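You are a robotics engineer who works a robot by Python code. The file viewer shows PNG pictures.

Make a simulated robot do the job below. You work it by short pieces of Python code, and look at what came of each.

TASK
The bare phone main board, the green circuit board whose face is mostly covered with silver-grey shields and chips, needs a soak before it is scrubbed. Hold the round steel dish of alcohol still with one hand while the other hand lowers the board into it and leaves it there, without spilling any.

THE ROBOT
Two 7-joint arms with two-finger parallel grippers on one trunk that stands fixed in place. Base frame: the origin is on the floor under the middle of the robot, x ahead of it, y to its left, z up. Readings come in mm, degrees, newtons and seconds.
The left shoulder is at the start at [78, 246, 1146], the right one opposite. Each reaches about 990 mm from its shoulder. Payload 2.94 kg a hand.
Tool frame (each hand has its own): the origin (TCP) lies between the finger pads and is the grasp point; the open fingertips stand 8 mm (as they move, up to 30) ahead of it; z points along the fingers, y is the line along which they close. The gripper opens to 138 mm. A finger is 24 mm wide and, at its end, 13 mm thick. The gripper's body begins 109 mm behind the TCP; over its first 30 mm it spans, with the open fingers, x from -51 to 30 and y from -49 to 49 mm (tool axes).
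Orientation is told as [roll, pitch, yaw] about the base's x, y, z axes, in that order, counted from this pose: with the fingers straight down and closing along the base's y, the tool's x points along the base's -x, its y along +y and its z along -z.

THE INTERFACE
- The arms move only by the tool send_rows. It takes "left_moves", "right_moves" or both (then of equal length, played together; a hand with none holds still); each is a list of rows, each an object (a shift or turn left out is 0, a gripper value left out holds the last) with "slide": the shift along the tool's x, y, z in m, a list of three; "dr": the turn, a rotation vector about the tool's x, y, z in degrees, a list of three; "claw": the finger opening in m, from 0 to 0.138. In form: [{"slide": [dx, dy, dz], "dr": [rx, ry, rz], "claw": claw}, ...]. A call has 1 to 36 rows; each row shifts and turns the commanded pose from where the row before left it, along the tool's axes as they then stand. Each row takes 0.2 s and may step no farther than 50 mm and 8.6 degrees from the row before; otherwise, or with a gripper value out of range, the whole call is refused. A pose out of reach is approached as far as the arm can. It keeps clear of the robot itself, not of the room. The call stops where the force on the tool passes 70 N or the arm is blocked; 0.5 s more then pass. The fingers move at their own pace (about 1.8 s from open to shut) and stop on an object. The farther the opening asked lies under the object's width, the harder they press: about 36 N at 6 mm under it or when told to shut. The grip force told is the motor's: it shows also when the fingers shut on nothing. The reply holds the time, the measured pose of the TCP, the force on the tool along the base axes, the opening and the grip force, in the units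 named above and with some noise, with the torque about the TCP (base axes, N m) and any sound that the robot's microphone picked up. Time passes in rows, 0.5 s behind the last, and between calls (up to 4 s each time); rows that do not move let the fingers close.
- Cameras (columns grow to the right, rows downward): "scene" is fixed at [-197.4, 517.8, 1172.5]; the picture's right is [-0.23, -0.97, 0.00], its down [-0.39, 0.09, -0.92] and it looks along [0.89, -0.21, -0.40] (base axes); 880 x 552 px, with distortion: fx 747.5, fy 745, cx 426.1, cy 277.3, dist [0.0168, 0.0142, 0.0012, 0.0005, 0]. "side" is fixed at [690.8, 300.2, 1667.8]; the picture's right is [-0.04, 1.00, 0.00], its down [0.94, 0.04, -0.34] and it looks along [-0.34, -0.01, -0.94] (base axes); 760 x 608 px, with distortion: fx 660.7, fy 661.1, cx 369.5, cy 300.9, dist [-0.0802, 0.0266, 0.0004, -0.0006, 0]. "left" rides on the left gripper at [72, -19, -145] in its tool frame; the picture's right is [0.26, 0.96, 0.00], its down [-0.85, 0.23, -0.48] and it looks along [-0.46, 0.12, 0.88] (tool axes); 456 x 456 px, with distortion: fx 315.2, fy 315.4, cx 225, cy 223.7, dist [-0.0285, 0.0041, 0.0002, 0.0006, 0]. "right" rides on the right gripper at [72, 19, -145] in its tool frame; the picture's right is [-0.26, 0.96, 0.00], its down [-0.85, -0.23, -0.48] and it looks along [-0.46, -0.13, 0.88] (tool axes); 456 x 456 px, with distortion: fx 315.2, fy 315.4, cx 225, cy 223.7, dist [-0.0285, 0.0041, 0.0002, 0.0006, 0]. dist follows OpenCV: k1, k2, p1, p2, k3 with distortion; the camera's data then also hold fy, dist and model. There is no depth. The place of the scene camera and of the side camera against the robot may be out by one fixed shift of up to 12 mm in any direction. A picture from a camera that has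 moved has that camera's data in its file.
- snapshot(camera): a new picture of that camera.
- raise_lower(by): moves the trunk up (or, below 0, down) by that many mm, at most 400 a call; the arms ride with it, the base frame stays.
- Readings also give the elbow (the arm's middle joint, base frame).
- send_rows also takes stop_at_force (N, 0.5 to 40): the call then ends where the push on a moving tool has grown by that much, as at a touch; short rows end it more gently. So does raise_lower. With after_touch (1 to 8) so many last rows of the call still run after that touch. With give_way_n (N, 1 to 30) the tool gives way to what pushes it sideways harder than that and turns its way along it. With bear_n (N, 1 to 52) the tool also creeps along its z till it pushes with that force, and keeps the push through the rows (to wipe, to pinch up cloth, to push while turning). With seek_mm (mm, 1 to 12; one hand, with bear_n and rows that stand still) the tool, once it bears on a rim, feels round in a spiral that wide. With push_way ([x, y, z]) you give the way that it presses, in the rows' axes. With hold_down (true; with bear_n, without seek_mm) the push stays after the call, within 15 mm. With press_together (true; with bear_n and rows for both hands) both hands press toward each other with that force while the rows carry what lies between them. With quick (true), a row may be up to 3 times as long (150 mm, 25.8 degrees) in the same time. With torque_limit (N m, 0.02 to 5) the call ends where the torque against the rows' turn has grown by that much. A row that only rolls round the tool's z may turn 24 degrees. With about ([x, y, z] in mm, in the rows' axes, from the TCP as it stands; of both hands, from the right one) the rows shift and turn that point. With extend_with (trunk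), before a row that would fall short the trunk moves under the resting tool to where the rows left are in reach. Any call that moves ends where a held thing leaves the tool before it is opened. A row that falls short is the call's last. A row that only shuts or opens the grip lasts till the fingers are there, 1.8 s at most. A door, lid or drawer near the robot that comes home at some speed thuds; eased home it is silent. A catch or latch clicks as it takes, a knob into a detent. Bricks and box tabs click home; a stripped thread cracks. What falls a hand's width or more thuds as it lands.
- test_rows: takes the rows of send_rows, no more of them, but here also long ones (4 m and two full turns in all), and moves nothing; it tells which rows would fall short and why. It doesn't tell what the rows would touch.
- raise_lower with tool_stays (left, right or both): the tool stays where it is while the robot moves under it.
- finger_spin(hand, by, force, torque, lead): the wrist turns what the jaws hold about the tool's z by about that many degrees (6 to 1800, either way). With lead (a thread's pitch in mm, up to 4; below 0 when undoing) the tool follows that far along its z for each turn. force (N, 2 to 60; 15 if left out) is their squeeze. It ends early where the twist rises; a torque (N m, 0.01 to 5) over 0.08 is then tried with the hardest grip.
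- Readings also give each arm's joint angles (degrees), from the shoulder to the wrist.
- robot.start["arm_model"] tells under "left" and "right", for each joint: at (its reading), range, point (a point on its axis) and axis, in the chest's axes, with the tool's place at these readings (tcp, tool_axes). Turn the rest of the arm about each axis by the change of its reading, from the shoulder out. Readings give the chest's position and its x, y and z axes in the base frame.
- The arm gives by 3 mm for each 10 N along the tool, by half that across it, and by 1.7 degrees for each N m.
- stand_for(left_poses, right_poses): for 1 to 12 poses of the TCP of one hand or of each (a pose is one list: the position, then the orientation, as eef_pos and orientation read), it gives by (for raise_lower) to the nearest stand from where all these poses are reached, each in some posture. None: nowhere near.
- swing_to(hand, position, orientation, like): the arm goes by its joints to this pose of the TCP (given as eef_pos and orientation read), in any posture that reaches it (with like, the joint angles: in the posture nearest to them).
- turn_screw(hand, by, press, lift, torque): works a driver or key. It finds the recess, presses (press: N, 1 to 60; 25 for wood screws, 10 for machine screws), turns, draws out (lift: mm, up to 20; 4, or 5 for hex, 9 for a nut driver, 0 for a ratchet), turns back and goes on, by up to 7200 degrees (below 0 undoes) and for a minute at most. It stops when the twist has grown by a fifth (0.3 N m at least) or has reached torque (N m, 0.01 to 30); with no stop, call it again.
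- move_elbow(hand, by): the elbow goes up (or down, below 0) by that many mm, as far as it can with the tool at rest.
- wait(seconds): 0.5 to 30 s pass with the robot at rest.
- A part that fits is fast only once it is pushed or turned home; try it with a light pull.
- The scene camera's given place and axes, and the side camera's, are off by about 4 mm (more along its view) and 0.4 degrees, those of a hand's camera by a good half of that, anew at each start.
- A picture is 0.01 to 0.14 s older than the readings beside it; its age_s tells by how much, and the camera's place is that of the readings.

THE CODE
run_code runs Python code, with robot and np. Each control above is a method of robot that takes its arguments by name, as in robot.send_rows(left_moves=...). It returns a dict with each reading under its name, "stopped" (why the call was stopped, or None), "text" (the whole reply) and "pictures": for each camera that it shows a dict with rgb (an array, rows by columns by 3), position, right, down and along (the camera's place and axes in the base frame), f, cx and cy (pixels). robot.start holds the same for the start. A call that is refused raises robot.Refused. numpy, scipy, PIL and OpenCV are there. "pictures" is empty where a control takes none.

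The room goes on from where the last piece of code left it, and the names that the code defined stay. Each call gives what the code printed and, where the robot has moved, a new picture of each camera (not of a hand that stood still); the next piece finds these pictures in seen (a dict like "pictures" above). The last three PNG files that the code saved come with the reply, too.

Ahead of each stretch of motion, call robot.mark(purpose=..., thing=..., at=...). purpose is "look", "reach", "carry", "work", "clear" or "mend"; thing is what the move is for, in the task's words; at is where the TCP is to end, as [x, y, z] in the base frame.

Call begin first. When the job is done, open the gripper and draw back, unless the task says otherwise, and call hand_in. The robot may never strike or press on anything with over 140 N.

Request:
begin()

```text
The code runs in /workdir/runs/start0.
time: 0.0
left_eef_pos: [386.2, 590.2, 1026.1]
left_orientation: [0.0, 0.0, 0.0]
left_contact_force: [-0.6, 0.0, -0.7]
left_wrist_torque: [-0.01, 0.0, -0.01]
left_opening: 138.0
left_gripper_force: 0.1
left_joint angles: [52.9, 126.2, -49.1, 117.4, 117.9, -79.6, 12.1]
left_elbow: [30.7, 570.5, 1332.8]
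right_eef_pos: [588.6, 23.2, 1035.4]
right_orientation: [0.0, 0.1, 0.1]
right_contact_force: [-0.5, -0.7, 0.3]
right_wrist_torque: [0.0, 0.01, -0.01]
right_opening: 138.0
right_gripper_force: 0.1
right_joint angles: [105.1, 35.0, -73.5, 72.0, -78.4, 96.2, -120.1]
right_elbow: [443.2, -290.6, 1248.7]
trunk travel left (down, up): [-313.0, 421.0]
chest position: [40.4, -0.3, 1142.2]
chest axes: [[0.9937, 0.0004, -0.1116], [-0.0004, 1.0, -0.0004], [0.1116, 0.0004, 0.9937]]
at 0 s; pictures: scene, right, left, side
```

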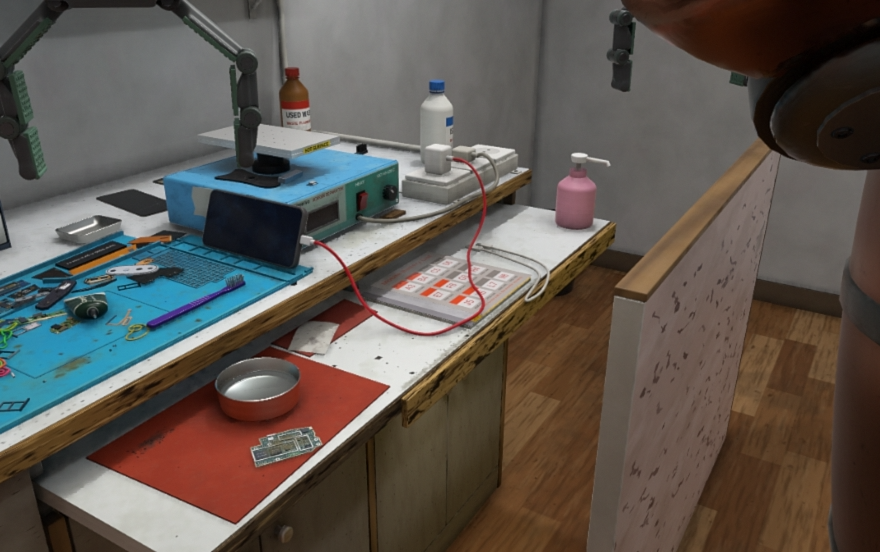

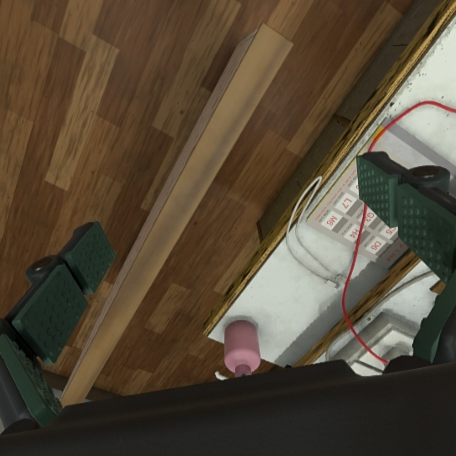

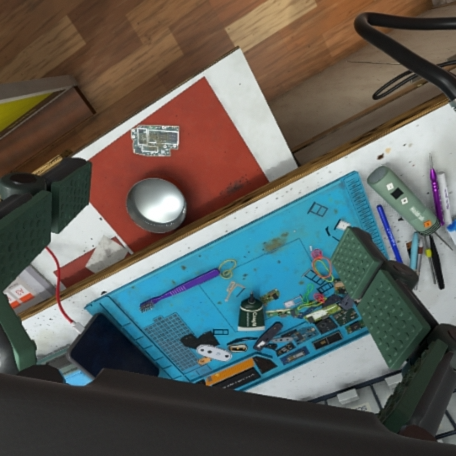

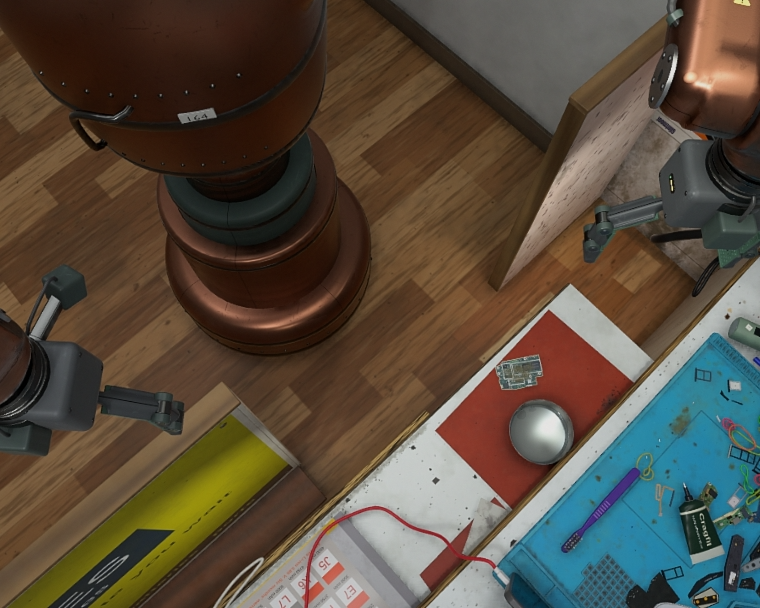

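```python
import numpy as np, cv2
from PIL import Image
print(robot.start.keys())
P=robot.start['pictures']
for k,v in P.items():
    print(k,{a:(b if a!='rgb' else b.shape) for a,b in v.items()})
print(robot.start['arm_model'])
def crop(pic,box,s,name):
    im=Image.fromarray(pic['rgb']).crop(box)
    im=im.resize((im.width*s,im.height*s),Image.BICUBIC); im.save(name)
crop(P['scene'],(180,330,400,500),5,'a.png')
crop(P['side'],(460,320,620,500),6,'b.png')
crop(P['left'],(90,100,230,260),6,'c.png')
```

```text
dict_keys(['stopped', 'text', 'time', 'left_eef_pos', 'left_orientation', 'left_contact_force', 'left_wrist_torque', 'left_opening', 'left_gripper_force', 'left_joint angles', 'left_elbow', 'right_eef_pos', 'right_orientation', 'right_contact_force', 'right_wrist_torque', 'right_opening', 'right_gripper_force', 'right_joint angles', 'right_elbow', 'trunk travel left (down, up)', 'chest position', 'chest axes', 'pictures', 'arm_model'])
scene {'position': array([-197.4,  517.8, 1172.5]), 'right': array([-0.2256, -0.9742,  0.    ]), 'down': array([-0.3913,  0.0906, -0.9158]), 'along': array([ 0.8922, -0.2066, -0.4017]), 'f': 747.5, 'cx': 426.1, 'cy': 277.3, 'fy': 745.0, 'dist': array([0.0168, 0.0142, 0.0012, 0.0005, 0.    ]), 'model': 'radial', 'age_s': 0.089, 'rgb': (552, 880, 3)}
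right {'position': array([ 517.3,   41.3, 1179.5]), 'right': array([ 2.601e-01,  9.656e-01, -3.000e-04]), 'down': array([ 0.8498, -0.2287,  0.475 ]), 'along': array([ 0.4586, -0.1238, -0.88  ]), 'f': 315.2, 'cx': 225.0, 'cy': 223.7, 'fy': 315.4, 'dist': array([-0.0285,  0.0041,  0.0002,  0.0006,  0.    ]), 'model': 'radial', 'age_s': 0.08, 'rgb': (456, 456, 3)}
left {'position': array([ 315.9,  569.2, 1172.3]), 'right': array([-2.628e-01,  9.649e-01, -9.000e-04]), 'down': array([0.8486, 0.2316, 0.4757]), 'along': array([ 0.4592,  0.1243, -0.8796]), 'f': 315.2, 'cx': 225.0, 'cy': 223.7, 'fy': 315.4, 'dist': array([-0.0285,  0.0041,  0.0002,  0.0006,  0.    ]), 'model': 'radial', 'age_s': 0.096, 'rgb': (456, 456, 3)}
side {'position': array([ 690.8,  300.2, 1667.8]), 'right': array([-0.0408,  0.9992,  0.    ]), 'down': array([ 0.9404,  0.0384, -0.3378]), 'along': array([-0.3375, -0.0138, -0.9412]), 'f': 660.7, 'cx': 369.5, 'cy': 300.9, 'fy': 661.1, 'dist': array([-0.0802,  0.0266,  0.0004, -0.0006,  0.    ]), 'model': 'radial', 'age_s': 0.07, 'rgb': (608, 760, 3)}
{'left': {'at': [52.9, 126.15, -49.07, 117.43, 117.95, -79.57, 12.06], 'range': [[-66.0, 170.0], [-23.0, 147.0], [-147.0, 147.0], [2.0, 144.0], [-164.0, 164.0], [-115.0, 115.0], [-172.0, 172.0]], 'point': [[19.6, 174.5, 0.2], [37.0, 245.9, 8.5], [7.9, 340.8, 60.9], [-29.5, 569.0, 188.4], [85.2, 573.1, 195.8], [328.2, 588.9, 180.3], [334.3, 588.9, 125.6]], 'axis': [[0.0001, -0.9552, -0.2959], [0.603, -0.236, 0.7621], [0.2594, -0.8454, -0.467], [0.0387, 0.4922, -0.8696], [-0.976, 0.2053, 0.0728], [-0.2075, -0.978, -0.0238], [-0.1116, -0.0006, 0.9938]], 'slides': [False, False, False, False, False, False, False], 'tcp': [356.9, 589.0, -75.1], 'tool_axes': [[-0.9938, -0.0001, -0.1116], [-0.0001, 1.0, 0.0005], [0.1116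, 0.0006, -0.9938]]}, 'right': {'at': [105.12, 35.04, -73.51, 72.05, -78.37, 96.24, -120.1], 'range': [[-66.0, 170.0], [-23.0, 147.0], [-147.0, 147.0], [2.0, 144.0], [-164.0, 164.0], [-115.0, 115.0], [-172.0, 172.0]], 'point': [[19.6, -175.4, 0.0], [40.7, -241.2, 26.4], [143.9, -265.8, 63.2], [391.4, -292.5, 151.2], [470.4, -213.5, 178.6], [527.5, 21.5, 210.8], [533.6, 21.6, 156.1]], 'axis': [[-0.0001, -0.9554, 0.2952], [0.2612, -0.2849, -0.9223], [0.9188, -0.2196, 0.328], [-0.3344, 0.0084, 0.9424], [0.4827, 0.8604, 0.1636], [-0.8602, 0.5008, -0.0959], [0.111, 0.0005, -0.9938]], 'slides': [False, False, False, False, False, False, False], 'tcp': [556.0, 21.7, -44.7], 'tool_axes': [[-0.9938, -0.0007, -0.111], [-0.0008, 1.0, 0.0004], [0.111, 0.0005, -0.9938]]}}
at 0 s; pictures: a.png, b.png, c.png
```

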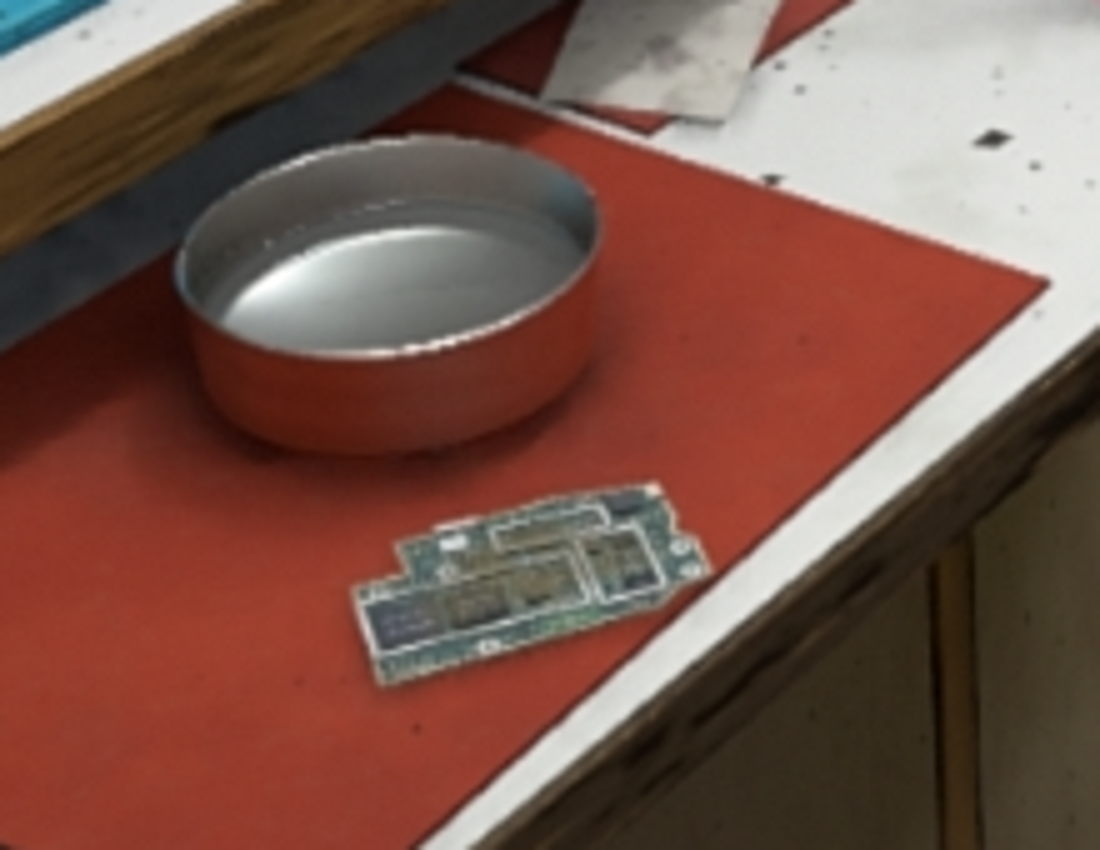

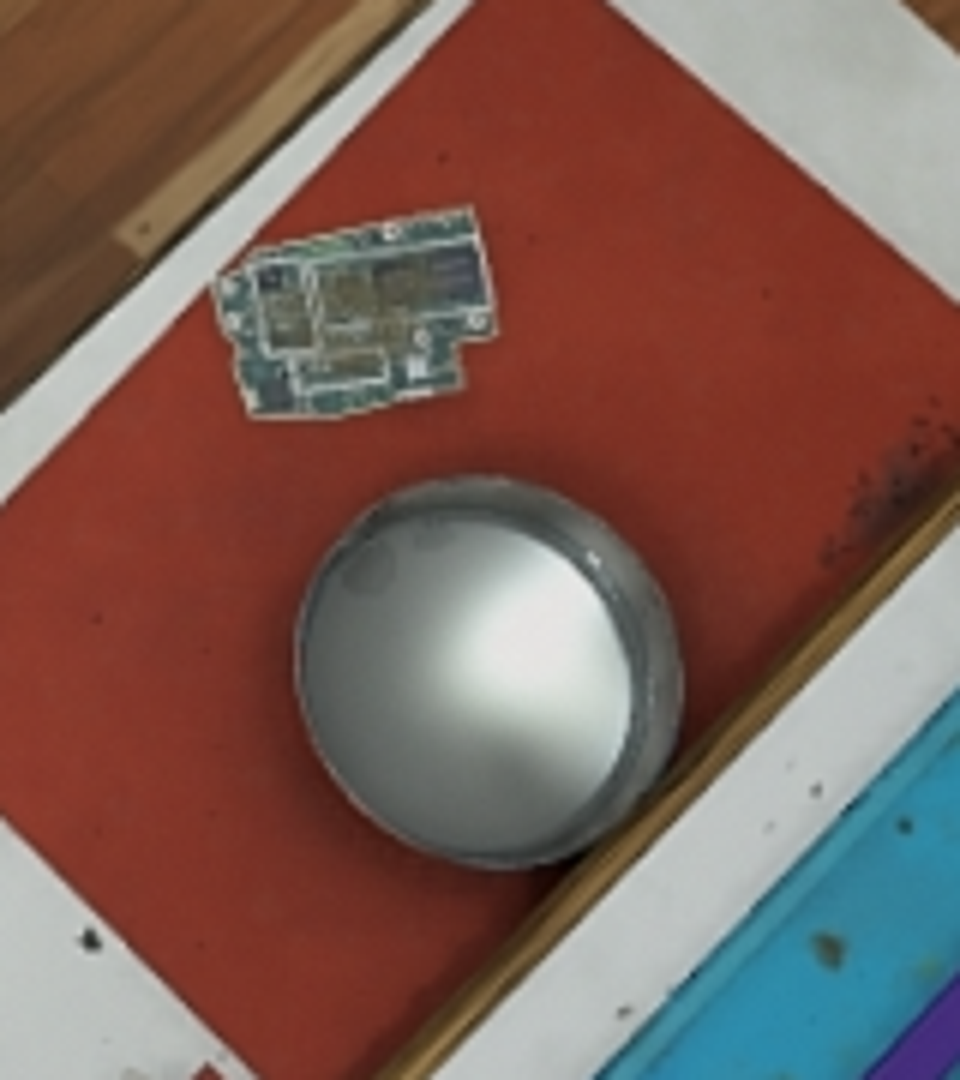

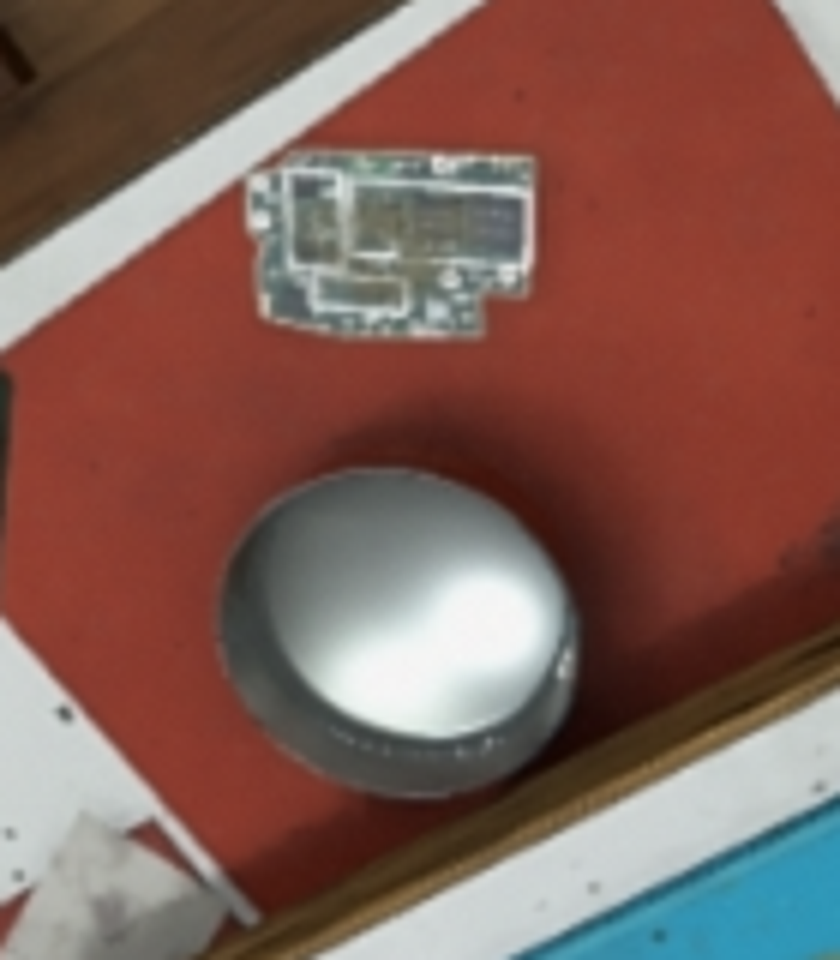

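```python
from scipy.optimize import least_squares
from scipy.spatial.transform import Rotation as Rot
np.set_printoptions(precision=2,suppress=True,linewidth=160)
def KD(p): return np.array([[p['f'],0,p['cx']],[0,p.get('fy',p['f']),p['cy']],[0,0,1.]]),np.array(p.get('dist',np.zeros(5)),float)
def Rc(p):
    M=np.array([p['right'],p['down'],p['along']],float); u,s,vt=np.linalg.svd(M); return u@vt
def ray(p,uv):
    K,D=KD(p); x=cv2.undistortPoints(np.array(uv,float).reshape(1,1,2),K,D).ravel()
    d=Rc(p).T@np.array([x[0],x[1],1]); return np.array(p['position'],float),d/np.linalg.norm(d)
def proj(p,X):
    K,D=KD(p); X=np.atleast_2d(np.array(X,float)); Xc=(X-p['position'])@Rc(p).T
    uv,_=cv2.projectPoints(Xc,np.zeros(3),np.zeros(3),K,D); return uv.reshape(-1,2)
def tri(obs):
    A=np.zeros((3,3));b=np.zeros(3);rs=[]
    for p,uv in obs:
        o,d=ray(p,uv);M=np.eye(3)-np.outer(d,d);A+=M;b+=M@o;rs.append((o,M))
    X=np.linalg.solve(A,b); return X,np.array([np.linalg.norm(M@(X-o)) for o,M in rs])
def onz(p,uv,z):
    o,d=ray(p,uv); return o+d*(z-o[2])/d[2]
def S(u,v): return (180+(u+.5)/5-.5,330+(v+.5)/5-.5)
def D_(u,v): return (460+(u+.5)/6-.5,320+(v+.5)/6-.5)
def L(u,v): return (90+(u+.5)/6-.5,100+(v+.5)/6-.5)
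pts={
'b1':(S(381,686),D_(472,207),L(535,157)),
'b2':(S(352,589),D_(497,333),L(528,295)),
'b3':(S(396,543),D_(464,386),L(483,337)),
'b4':(S(659,484),D_(252,417),L(262,318)),
'b5':(S(712,572),D_(214,281),L(247,176)),
'hole':(S(487,647),D_(391,233),L(443,163)),
'spot':(S(416,728),D_(443,157),L(520,95)),
'spot2':(S(771,179),D_(91,940),L(65,713)),
'matc':((236.5,523),(549.5,309.5),(204,77)),
}
for k,(a,b,c) in pts.items():
    print(k,*tri([(P['scene'],a),(P['side'],b),(P['left'],c)]), tri([(P['scene'],a),(P['left'],c)])[0],tri([(P['side'],b),(P['left'],c)])[0],tri([(P['side'],b),(P['scene'],a)])[0])
crop(P['scene'],(0,150,640,552),2,'a.png')
crop(P['side'],(300,200,760,608),3,'b.png')
crop(P['left'],(0,0,456,456),3,'c.png')
```

```text
b1 [420.72 539.15 710.84] [ 6.59  4.37 10.36] [419.28 537.13 711.26] [421.8  535.05 722.12] [421.3  544.84 707.73]
b2 [453.27 544.05 711.28] [ 6.74  4.15 10.33] [452.26 542.1  711.24] [453.9  539.83 722.07] [453.67 549.76 708.22]
b3 [466.79 535.18 711.46] [ 6.54  4.25 10.19] [465.28 533.23 711.94] [467.21 531.25 721.28] [467.45 540.78 708.33]
b4 [476.09 481.5  711.94] [ 5.97  5.13 10.18] [474.45 479.21 712.3 ] [476.48 478.78 722.65] [477.   486.87 707.94]
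b5 [442.32 473.36 712.27] [6.29 4.52 9.99] [440.94 471.34 712.53] [443.18 470.62 723.76] [442.98 478.58 708.19]
hole [427.97 518.39 711.29] [ 6.7   4.46 10.47] [425.98 516.46 712.34] [428.93 514.61 722.  ] [428.86 524.07 707.8 ]
spot [407.72 532.8  709.8 ] [ 6.75  4.17 10.33] [406.45 530.87 710.08] [409.07 528.69 721.8 ] [408.17 538.46 706.58]
spot2 [602.5  442.38 708.92] [ 6.82  4.19 10.16] [598.1  441.31 711.86] [601.84 439.39 716.48] [604.28 447.56 704.52]
matc [348.7  558.94 708.3 ] [ 5.44  5.67 10.37] [348.48 556.2  706.62] [351.97 554.55 726.24] [348.46 564.67 705.61]
at 0 s; pictures: a.png, b.png, c.png
```

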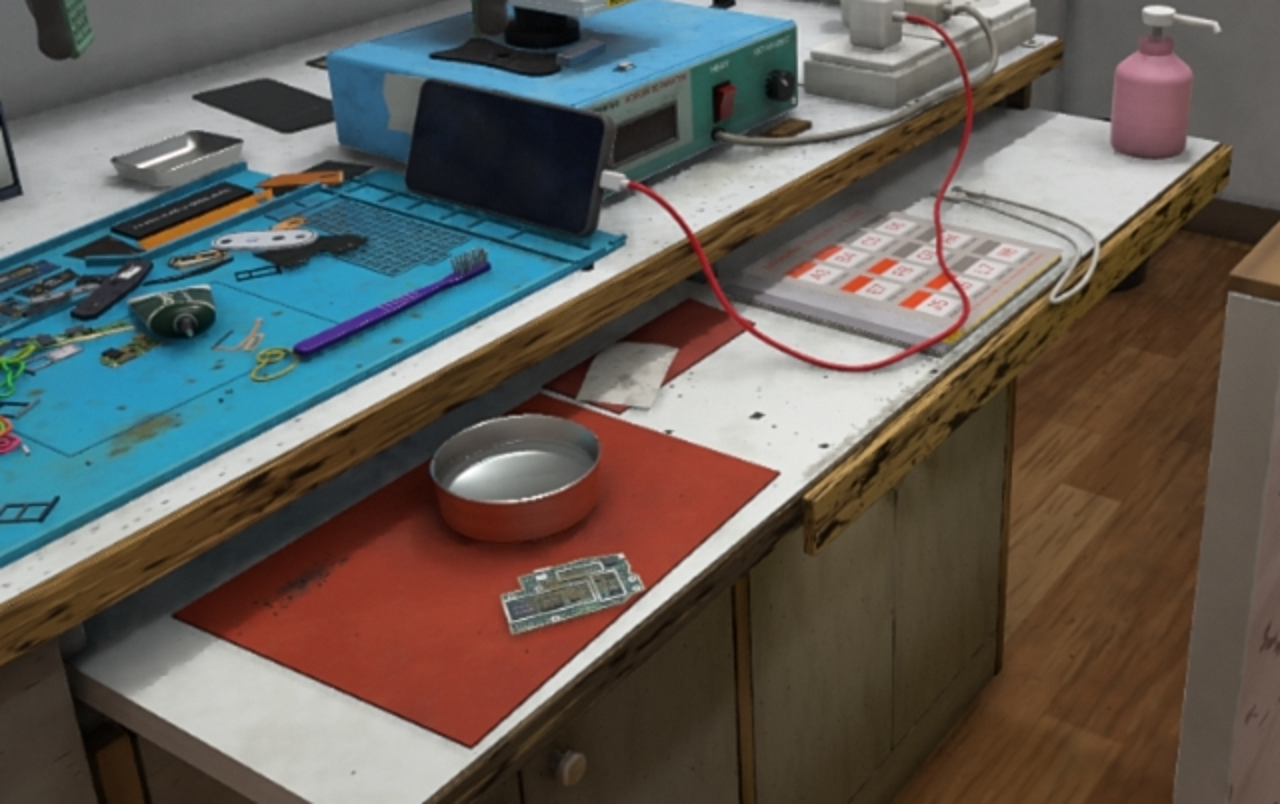

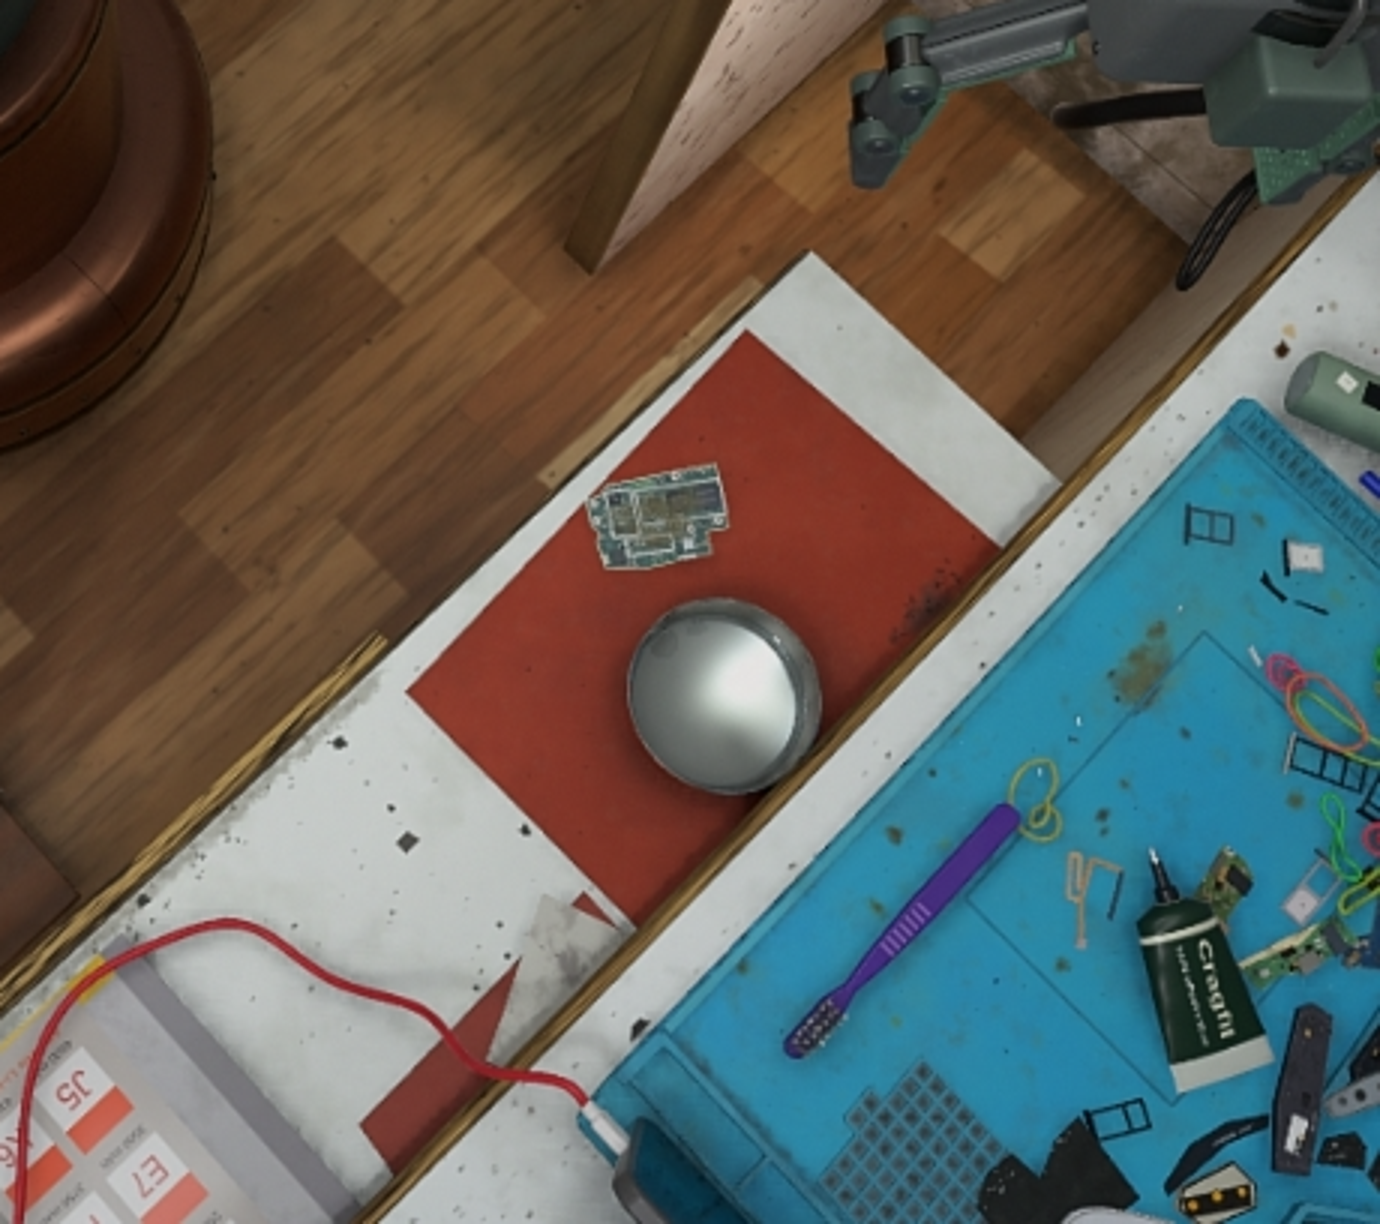

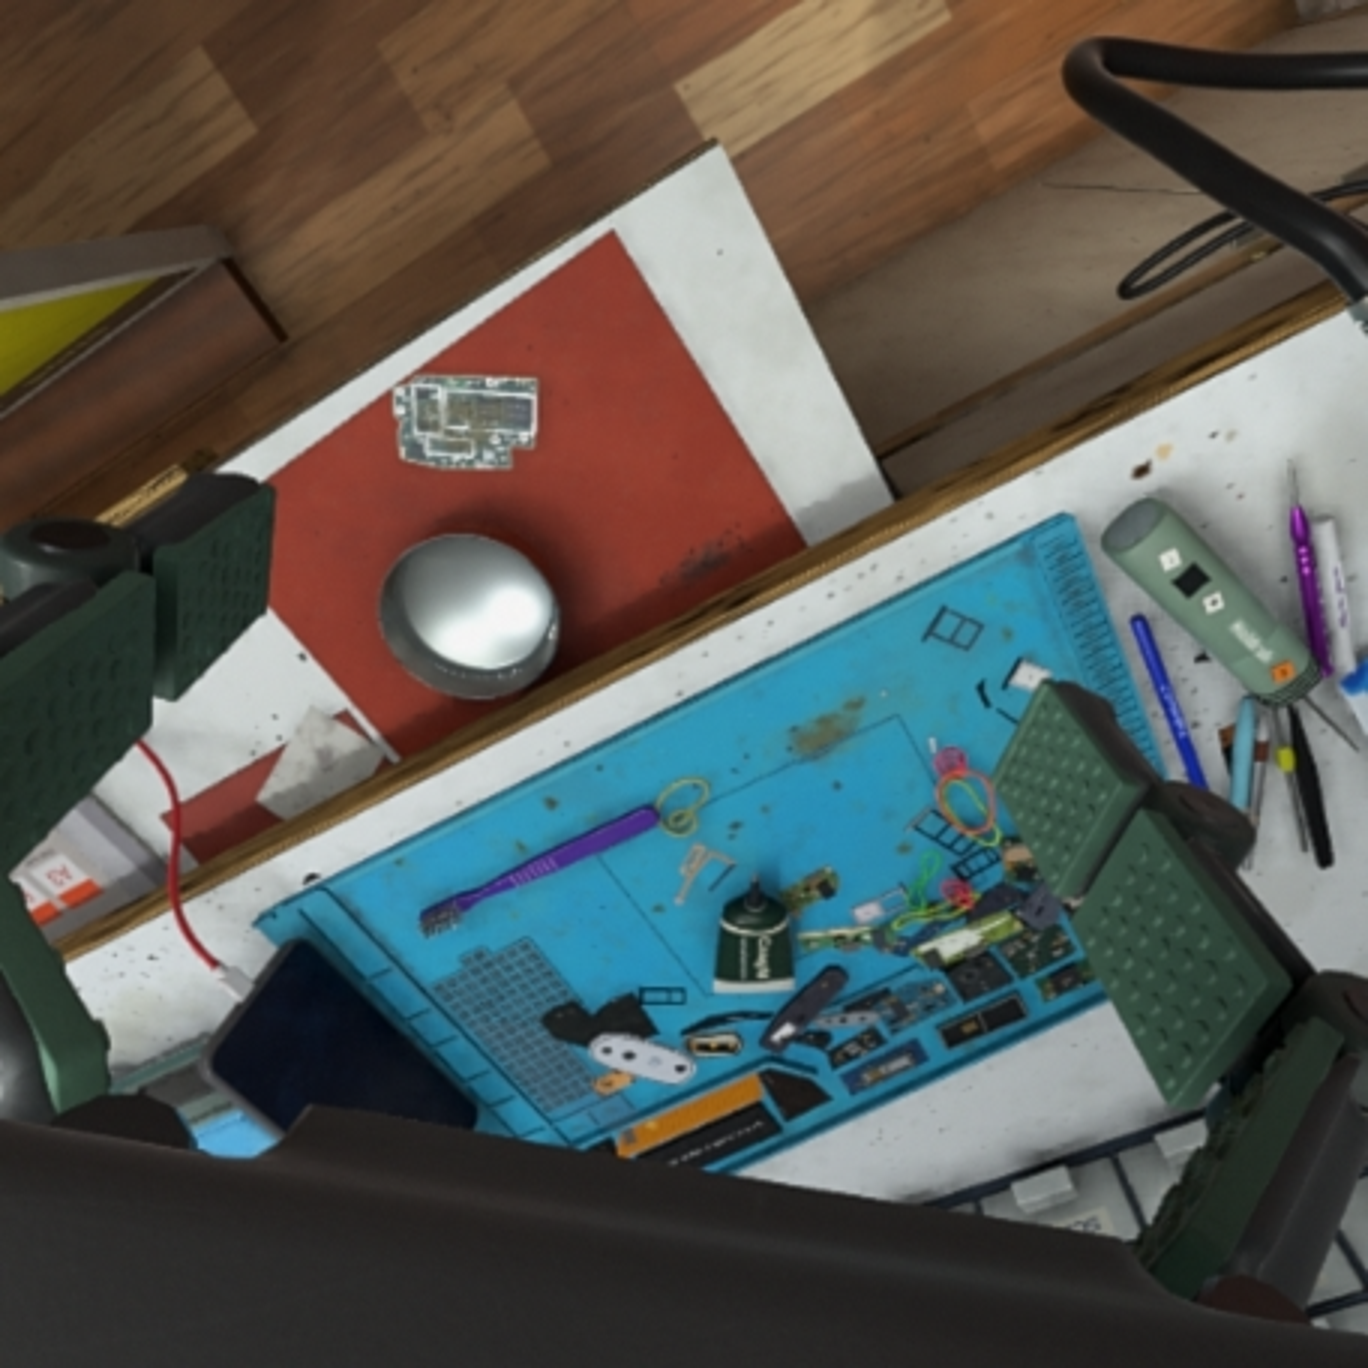

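```python
def snap(cam,n=4):
    ps=[]
    for i in range(n):
        r=robot.snapshot(camera=cam); ps.append(r['pictures'][cam])
    p=dict(ps[-1]); p['rgb']=np.clip(np.mean([q['rgb'].astype(float) for q in ps],0)+.5,0,255).astype(np.uint8)
    for k in ('position','right','down','along'): p[k]=np.mean([q[k] for q in ps],0)
    return p,r
P0={}
for c in ('scene','side','left','right'):
    P0[c],r=snap(c,4); print(c,P0[c]['position'],P0[c]['along'])
print(r['text'])
crop(P0['right'],(0,0,456,456),3,'a.png')
crop(P0['scene'],(340,0,880,440),3,'b.png')
crop(P0['side'],(0,240,520,608),3,'c.png')
```

```text
scene [-197.4  517.8 1172.5] [ 0.89 -0.21 -0.4 ]
side [ 690.8  300.2 1667.8] [-0.34 -0.01 -0.94]
left [ 315.9  569.2 1172.3] [ 0.46  0.12 -0.88]
right [ 517.3   41.3 1179.5] [ 0.46 -0.12 -0.88]
taken
at 0 s; pictures: a.png, b.png, c.png
```

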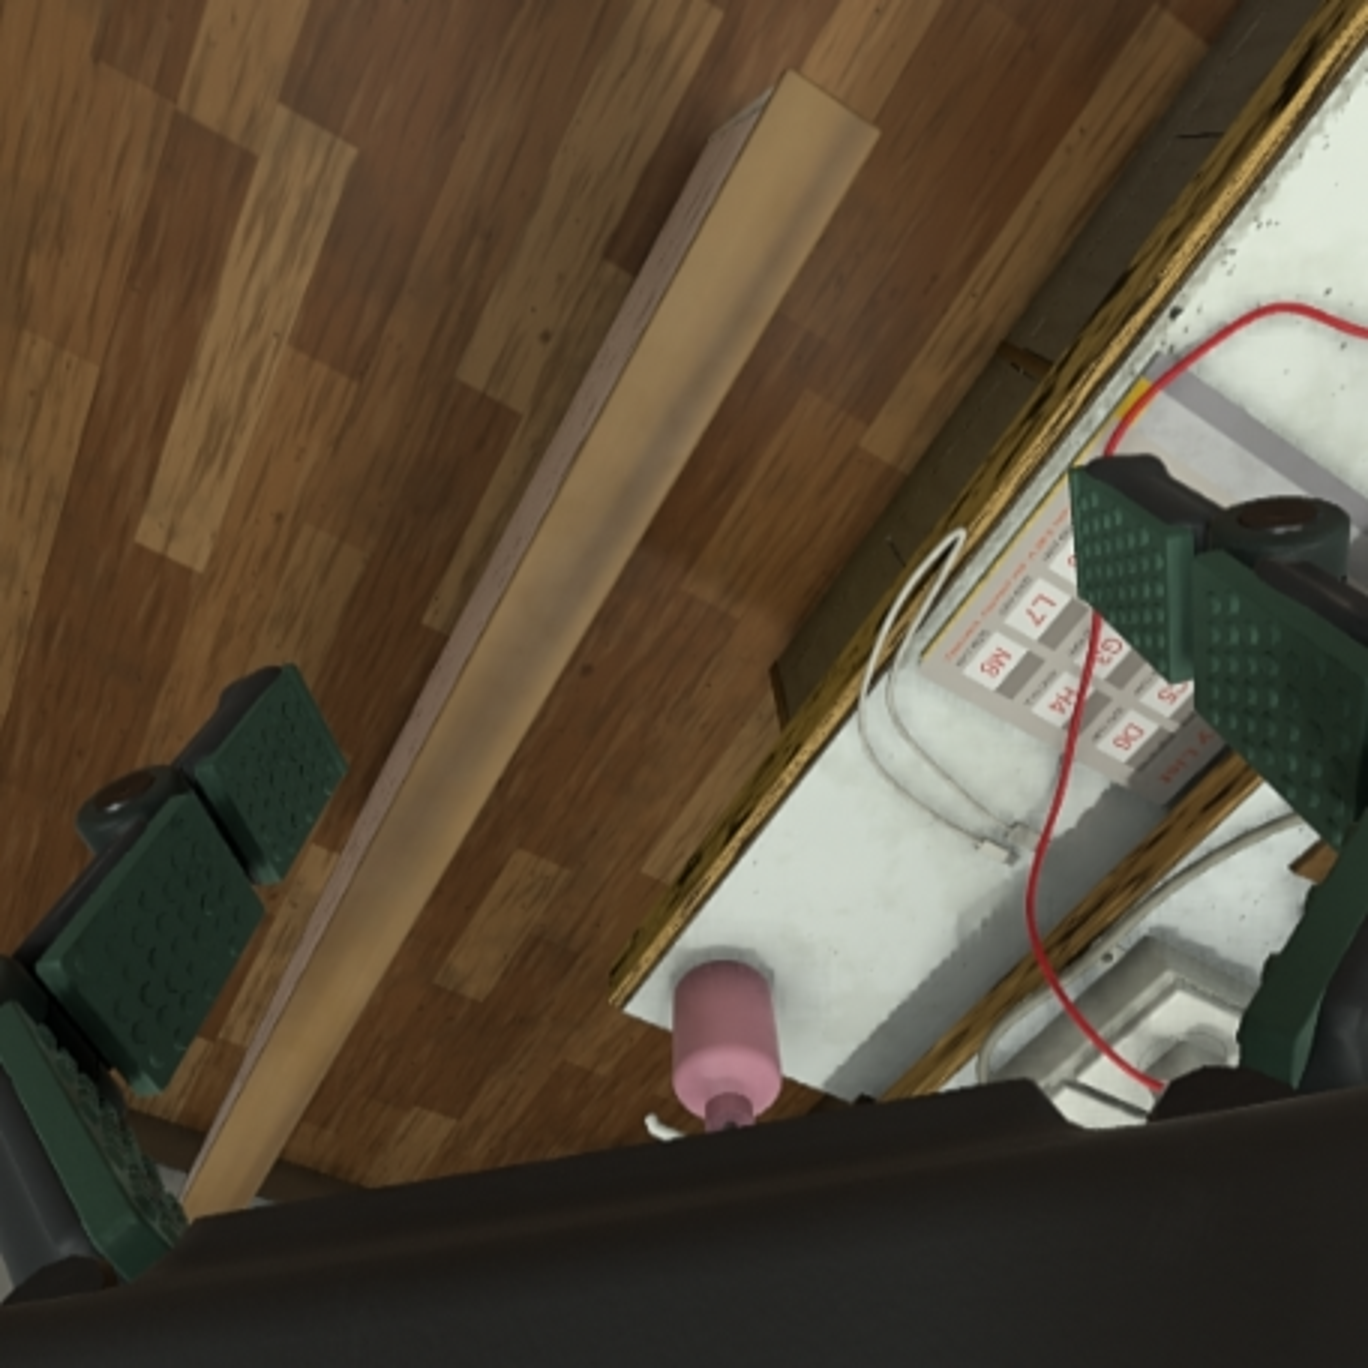

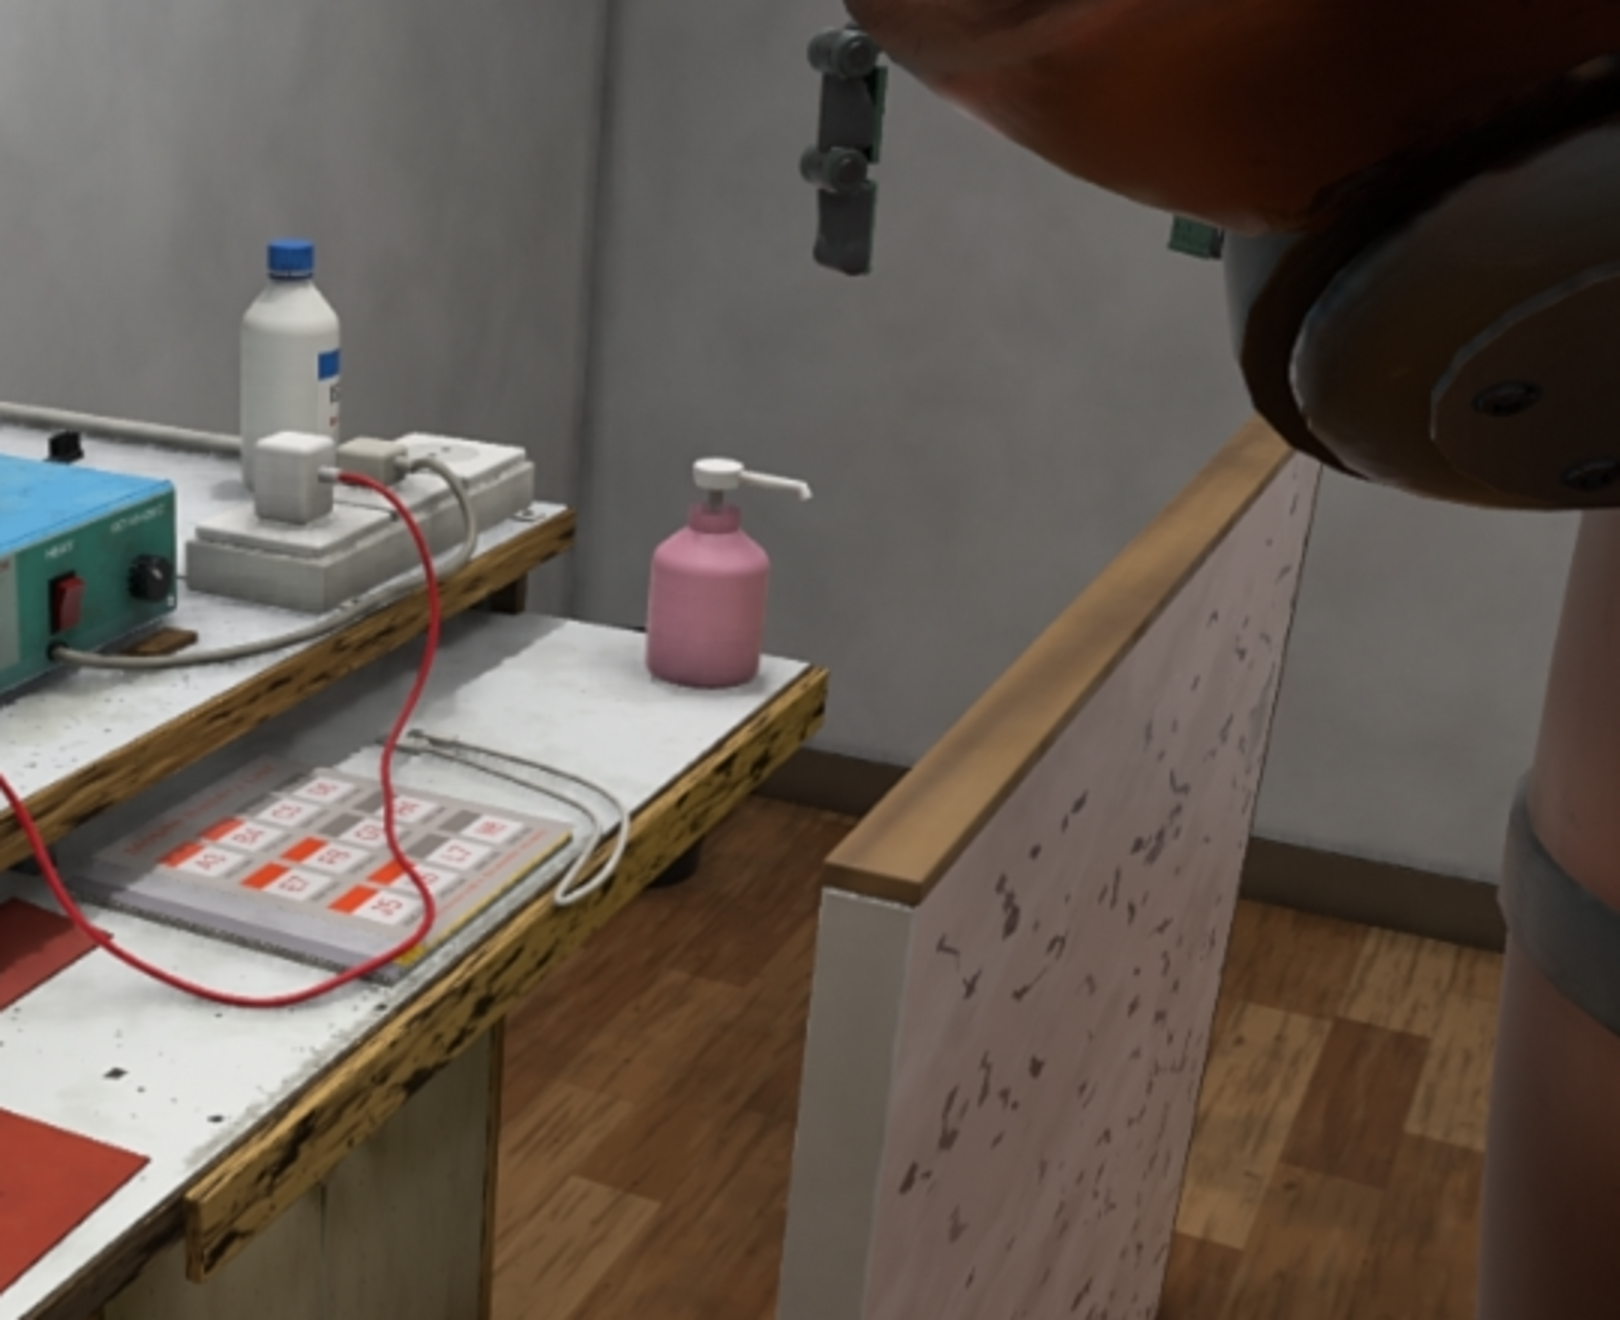

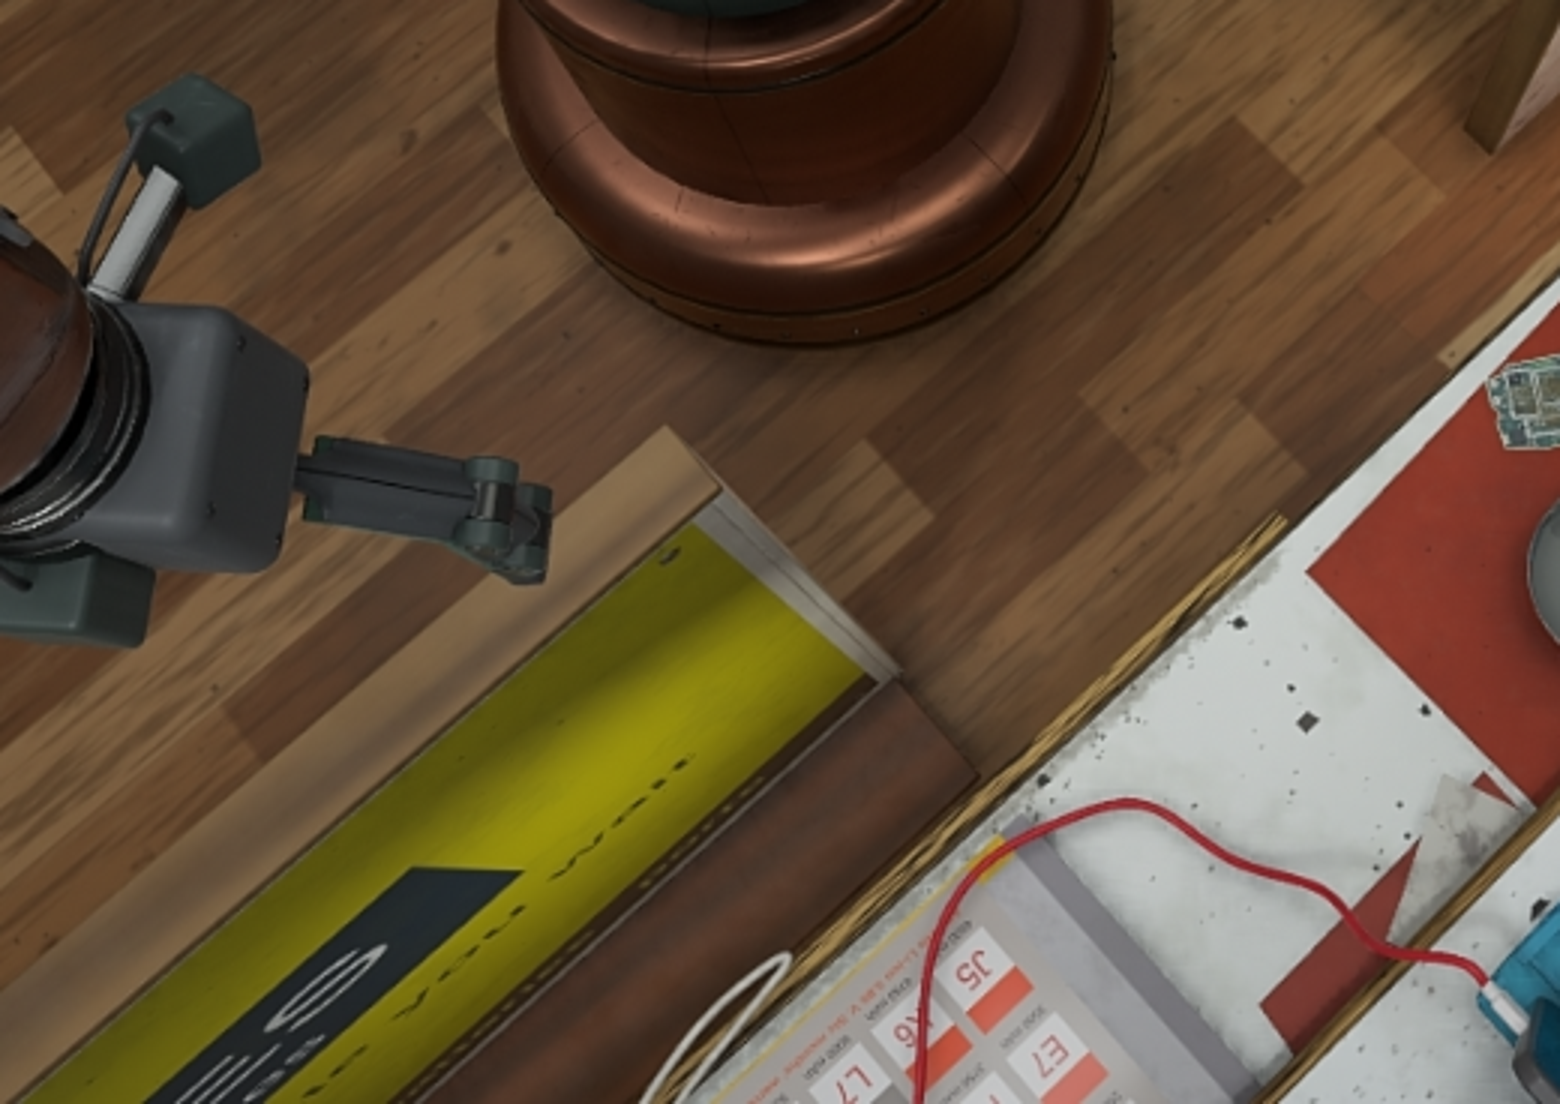

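```python
def cm(cam,x0,y0,s): return lambda u,v:(cam,(x0+(u+.5)/s-.5,y0+(v+.5)/s-.5))
sA=cm('scene',0,150,2); dB=cm('side',300,200,3); lC=cm('left',0,0,3); rA=cm('right',0,0,3); sB=cm('scene',340,0,3); dC=cm('side',0,240,3)
OBS={k:[('scene',a),('side',b),('left',c)] for k,(a,b,c) in pts.items() if k!='matc'}
OBS.update({
'matc':[sA(472,746),dB(746,329),lC(613,229)],
'matr':[sB(150,1160),dB(407,691)],
'shelfc':[dB(811,251),lC(720,146)],
'wspot':[sA(353,773),dB(841,327),lC(720,252)],
'big':[sB(116,1073),dB(407,842)],
'sp3':[sB(215,1118),dB(339,742)],
'sp4':[sB(381,1008),dC(1044,779),rA(1176,313)],
'bluel':[dB(1245,398),lC(1070,514)],
'rect':[sA(72,456),dB(1204,632),lC(897,715)],
'paper':[sA(648,408),dB(543,895),lC(313,706)],
'bspot':[dB(894,833),lC(551,802)],
'brown':[dB(1282,349),lC(1142,469)],
'part1':[sB(921,882),dC(667,425),rA(791,69)],
'part2':[sB(826,861),dC(720,486),rA(880,129)],
'L7':[sB(455,852),dC(856,1085),rA(1040,609)],
'shelfend':[sB(808,663),rA(623,1012)],
'bookc':[sB(573,828),rA(921,661)],
'redc':[sA(690,298),dB(360,1125),lC(162,818)],
})
cams=['scene','side','left','right']
def adj(p,dt,dr):
    q=dict(p); R=Rot.from_rotvec(np.radians(dr)).as_matrix(); M=Rc(p)
    q['position']=p['position']+dt; q['right'],q['down'],q['along']=R@M[0],R@M[1],R@M[2]; return q
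names=list(OBS)
X0=np.array([tri([(P0[c],uv) for c,uv in OBS[k]])[0] for k in names])
def unpack(x):
    sh=x[:3]; C={}
    for i,c in enumerate(cams):
        C[c]=adj(P0[c],x[3+6*i:6+6*i]+(sh if i<2 else 0),x[6+6*i:9+6*i])
    return C,x[27:].reshape(-1,3)
shelf=['shelfc','wspot','big','sp3','sp4','spot2','shelfend']
def res(x):
    C,X=unpack(x); r=list(x[:3]/6)
    for i in range(4):
        r+=list(x[3+6*i:6+6*i]/(3.5 if i<2 else 1.5)); r+=list(x[6+6*i:9+6*i]/(0.27 if i<2 else 0.16))
    for k,Xk in zip(names,X):
        for c,uv in OBS[k]: r+=list((proj(C[c],Xk)[0]-uv)/0.4)
    z=np.array([X[names.index(k),2] for k in shelf]); r+=list((z-z.mean())/0.5)
    return np.array(r)
sol=least_squares(res,np.r_[np.zeros(27),X0.ravel()],loss='soft_l1')
C,X=unpack(sol.x); print(sol.x[:3]);print(sol.x[3:27].reshape(4,6), sol.cost)
for k,Xk in zip(names,X): print(k,Xk,[np.round(np.linalg.norm(proj(C[c],Xk)[0]-uv),1).item() for c,uv in OBS[k]])
```

```text
[-0.56 -8.59 -0.2 ]
[[ 3.92 -2.98 -0.66 -0.17  0.03 -0.19]
 [-4.67  0.6   0.59 -0.32 -0.1  -0.1 ]
 [-0.97  0.8  -0.32  0.08  0.07 -0.07]
 [ 1.03 -0.41  0.33 -0.   -0.08  0.05]] 114.80555333236717
b1 [419.14 530.21 710.72] [0.1, 0.1, 0.1]
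b2 [451.65 535.08 711.03] [0.1, 0.2, 0.2]
b3 [465.17 526.14 711.14] [0.0, 0.1, 0.1]
b4 [474.63 472.2  710.69] [0.5, 0.8, 0.1]
b5 [440.79 464.28 711.11] [0.2, 0.3, 0.2]
hole [426.42 509.5  710.91] [0.2, 0.2, 0.4]
spot [406.17 523.95 709.61] [0.2, 0.2, 0.1]
spot2 [601.15 433.08 707.34] [0.2, 0.1, 0.2]
matc [346.7  549.48 708.83] [0.1, 0.1, 0.2]
matr [537.53 376.2  708.12] [0.1, 0.1]
shelfc [302.34 586.59 707.41] [0.3, 0.2]
wspot [343.33 599.1  707.39] [0.0, 0.3, 0.3]
big [608.53 377.07 707.25] [0.1, 0.0]
sp3 [563.17 344.55 707.49] [0.3, 0.4]
sp4 [639.26 254.33 707.26] [0.2, 0.0, 0.2]
bluel [398.57 769.05 782.12] [0.2, 0.2]
rect [511.79 732.72 784.54] [0.6, 0.5, 0.3]
paper [631.04 441.69 708.21] [0.5, 0.5, 0.3]
bspot [604.63 583.68 784.72] [0.0, 0.0]
brown [372.64 791.35 780.15] [0.2, 0.2]
part1 [500.82  84.56 813.33] [0.5, 0.1, 0.3]
part2 [526.12 110.56 813.28] [0.1, 0.6, 0.3]
L7 [775.82 176.76 714.28] [0.2, 0.3, 0.4]
shelfend [1019.83 -132.72  707.29] [0.1, 0.1]
bookc [789.91 109.13 715.15] [0.0, 0.0]
redc [733.68 366.87 728.4 ] [25.0, 8.4, 6.5]
at 0 s; pictures: none, as the robot has not moved
```

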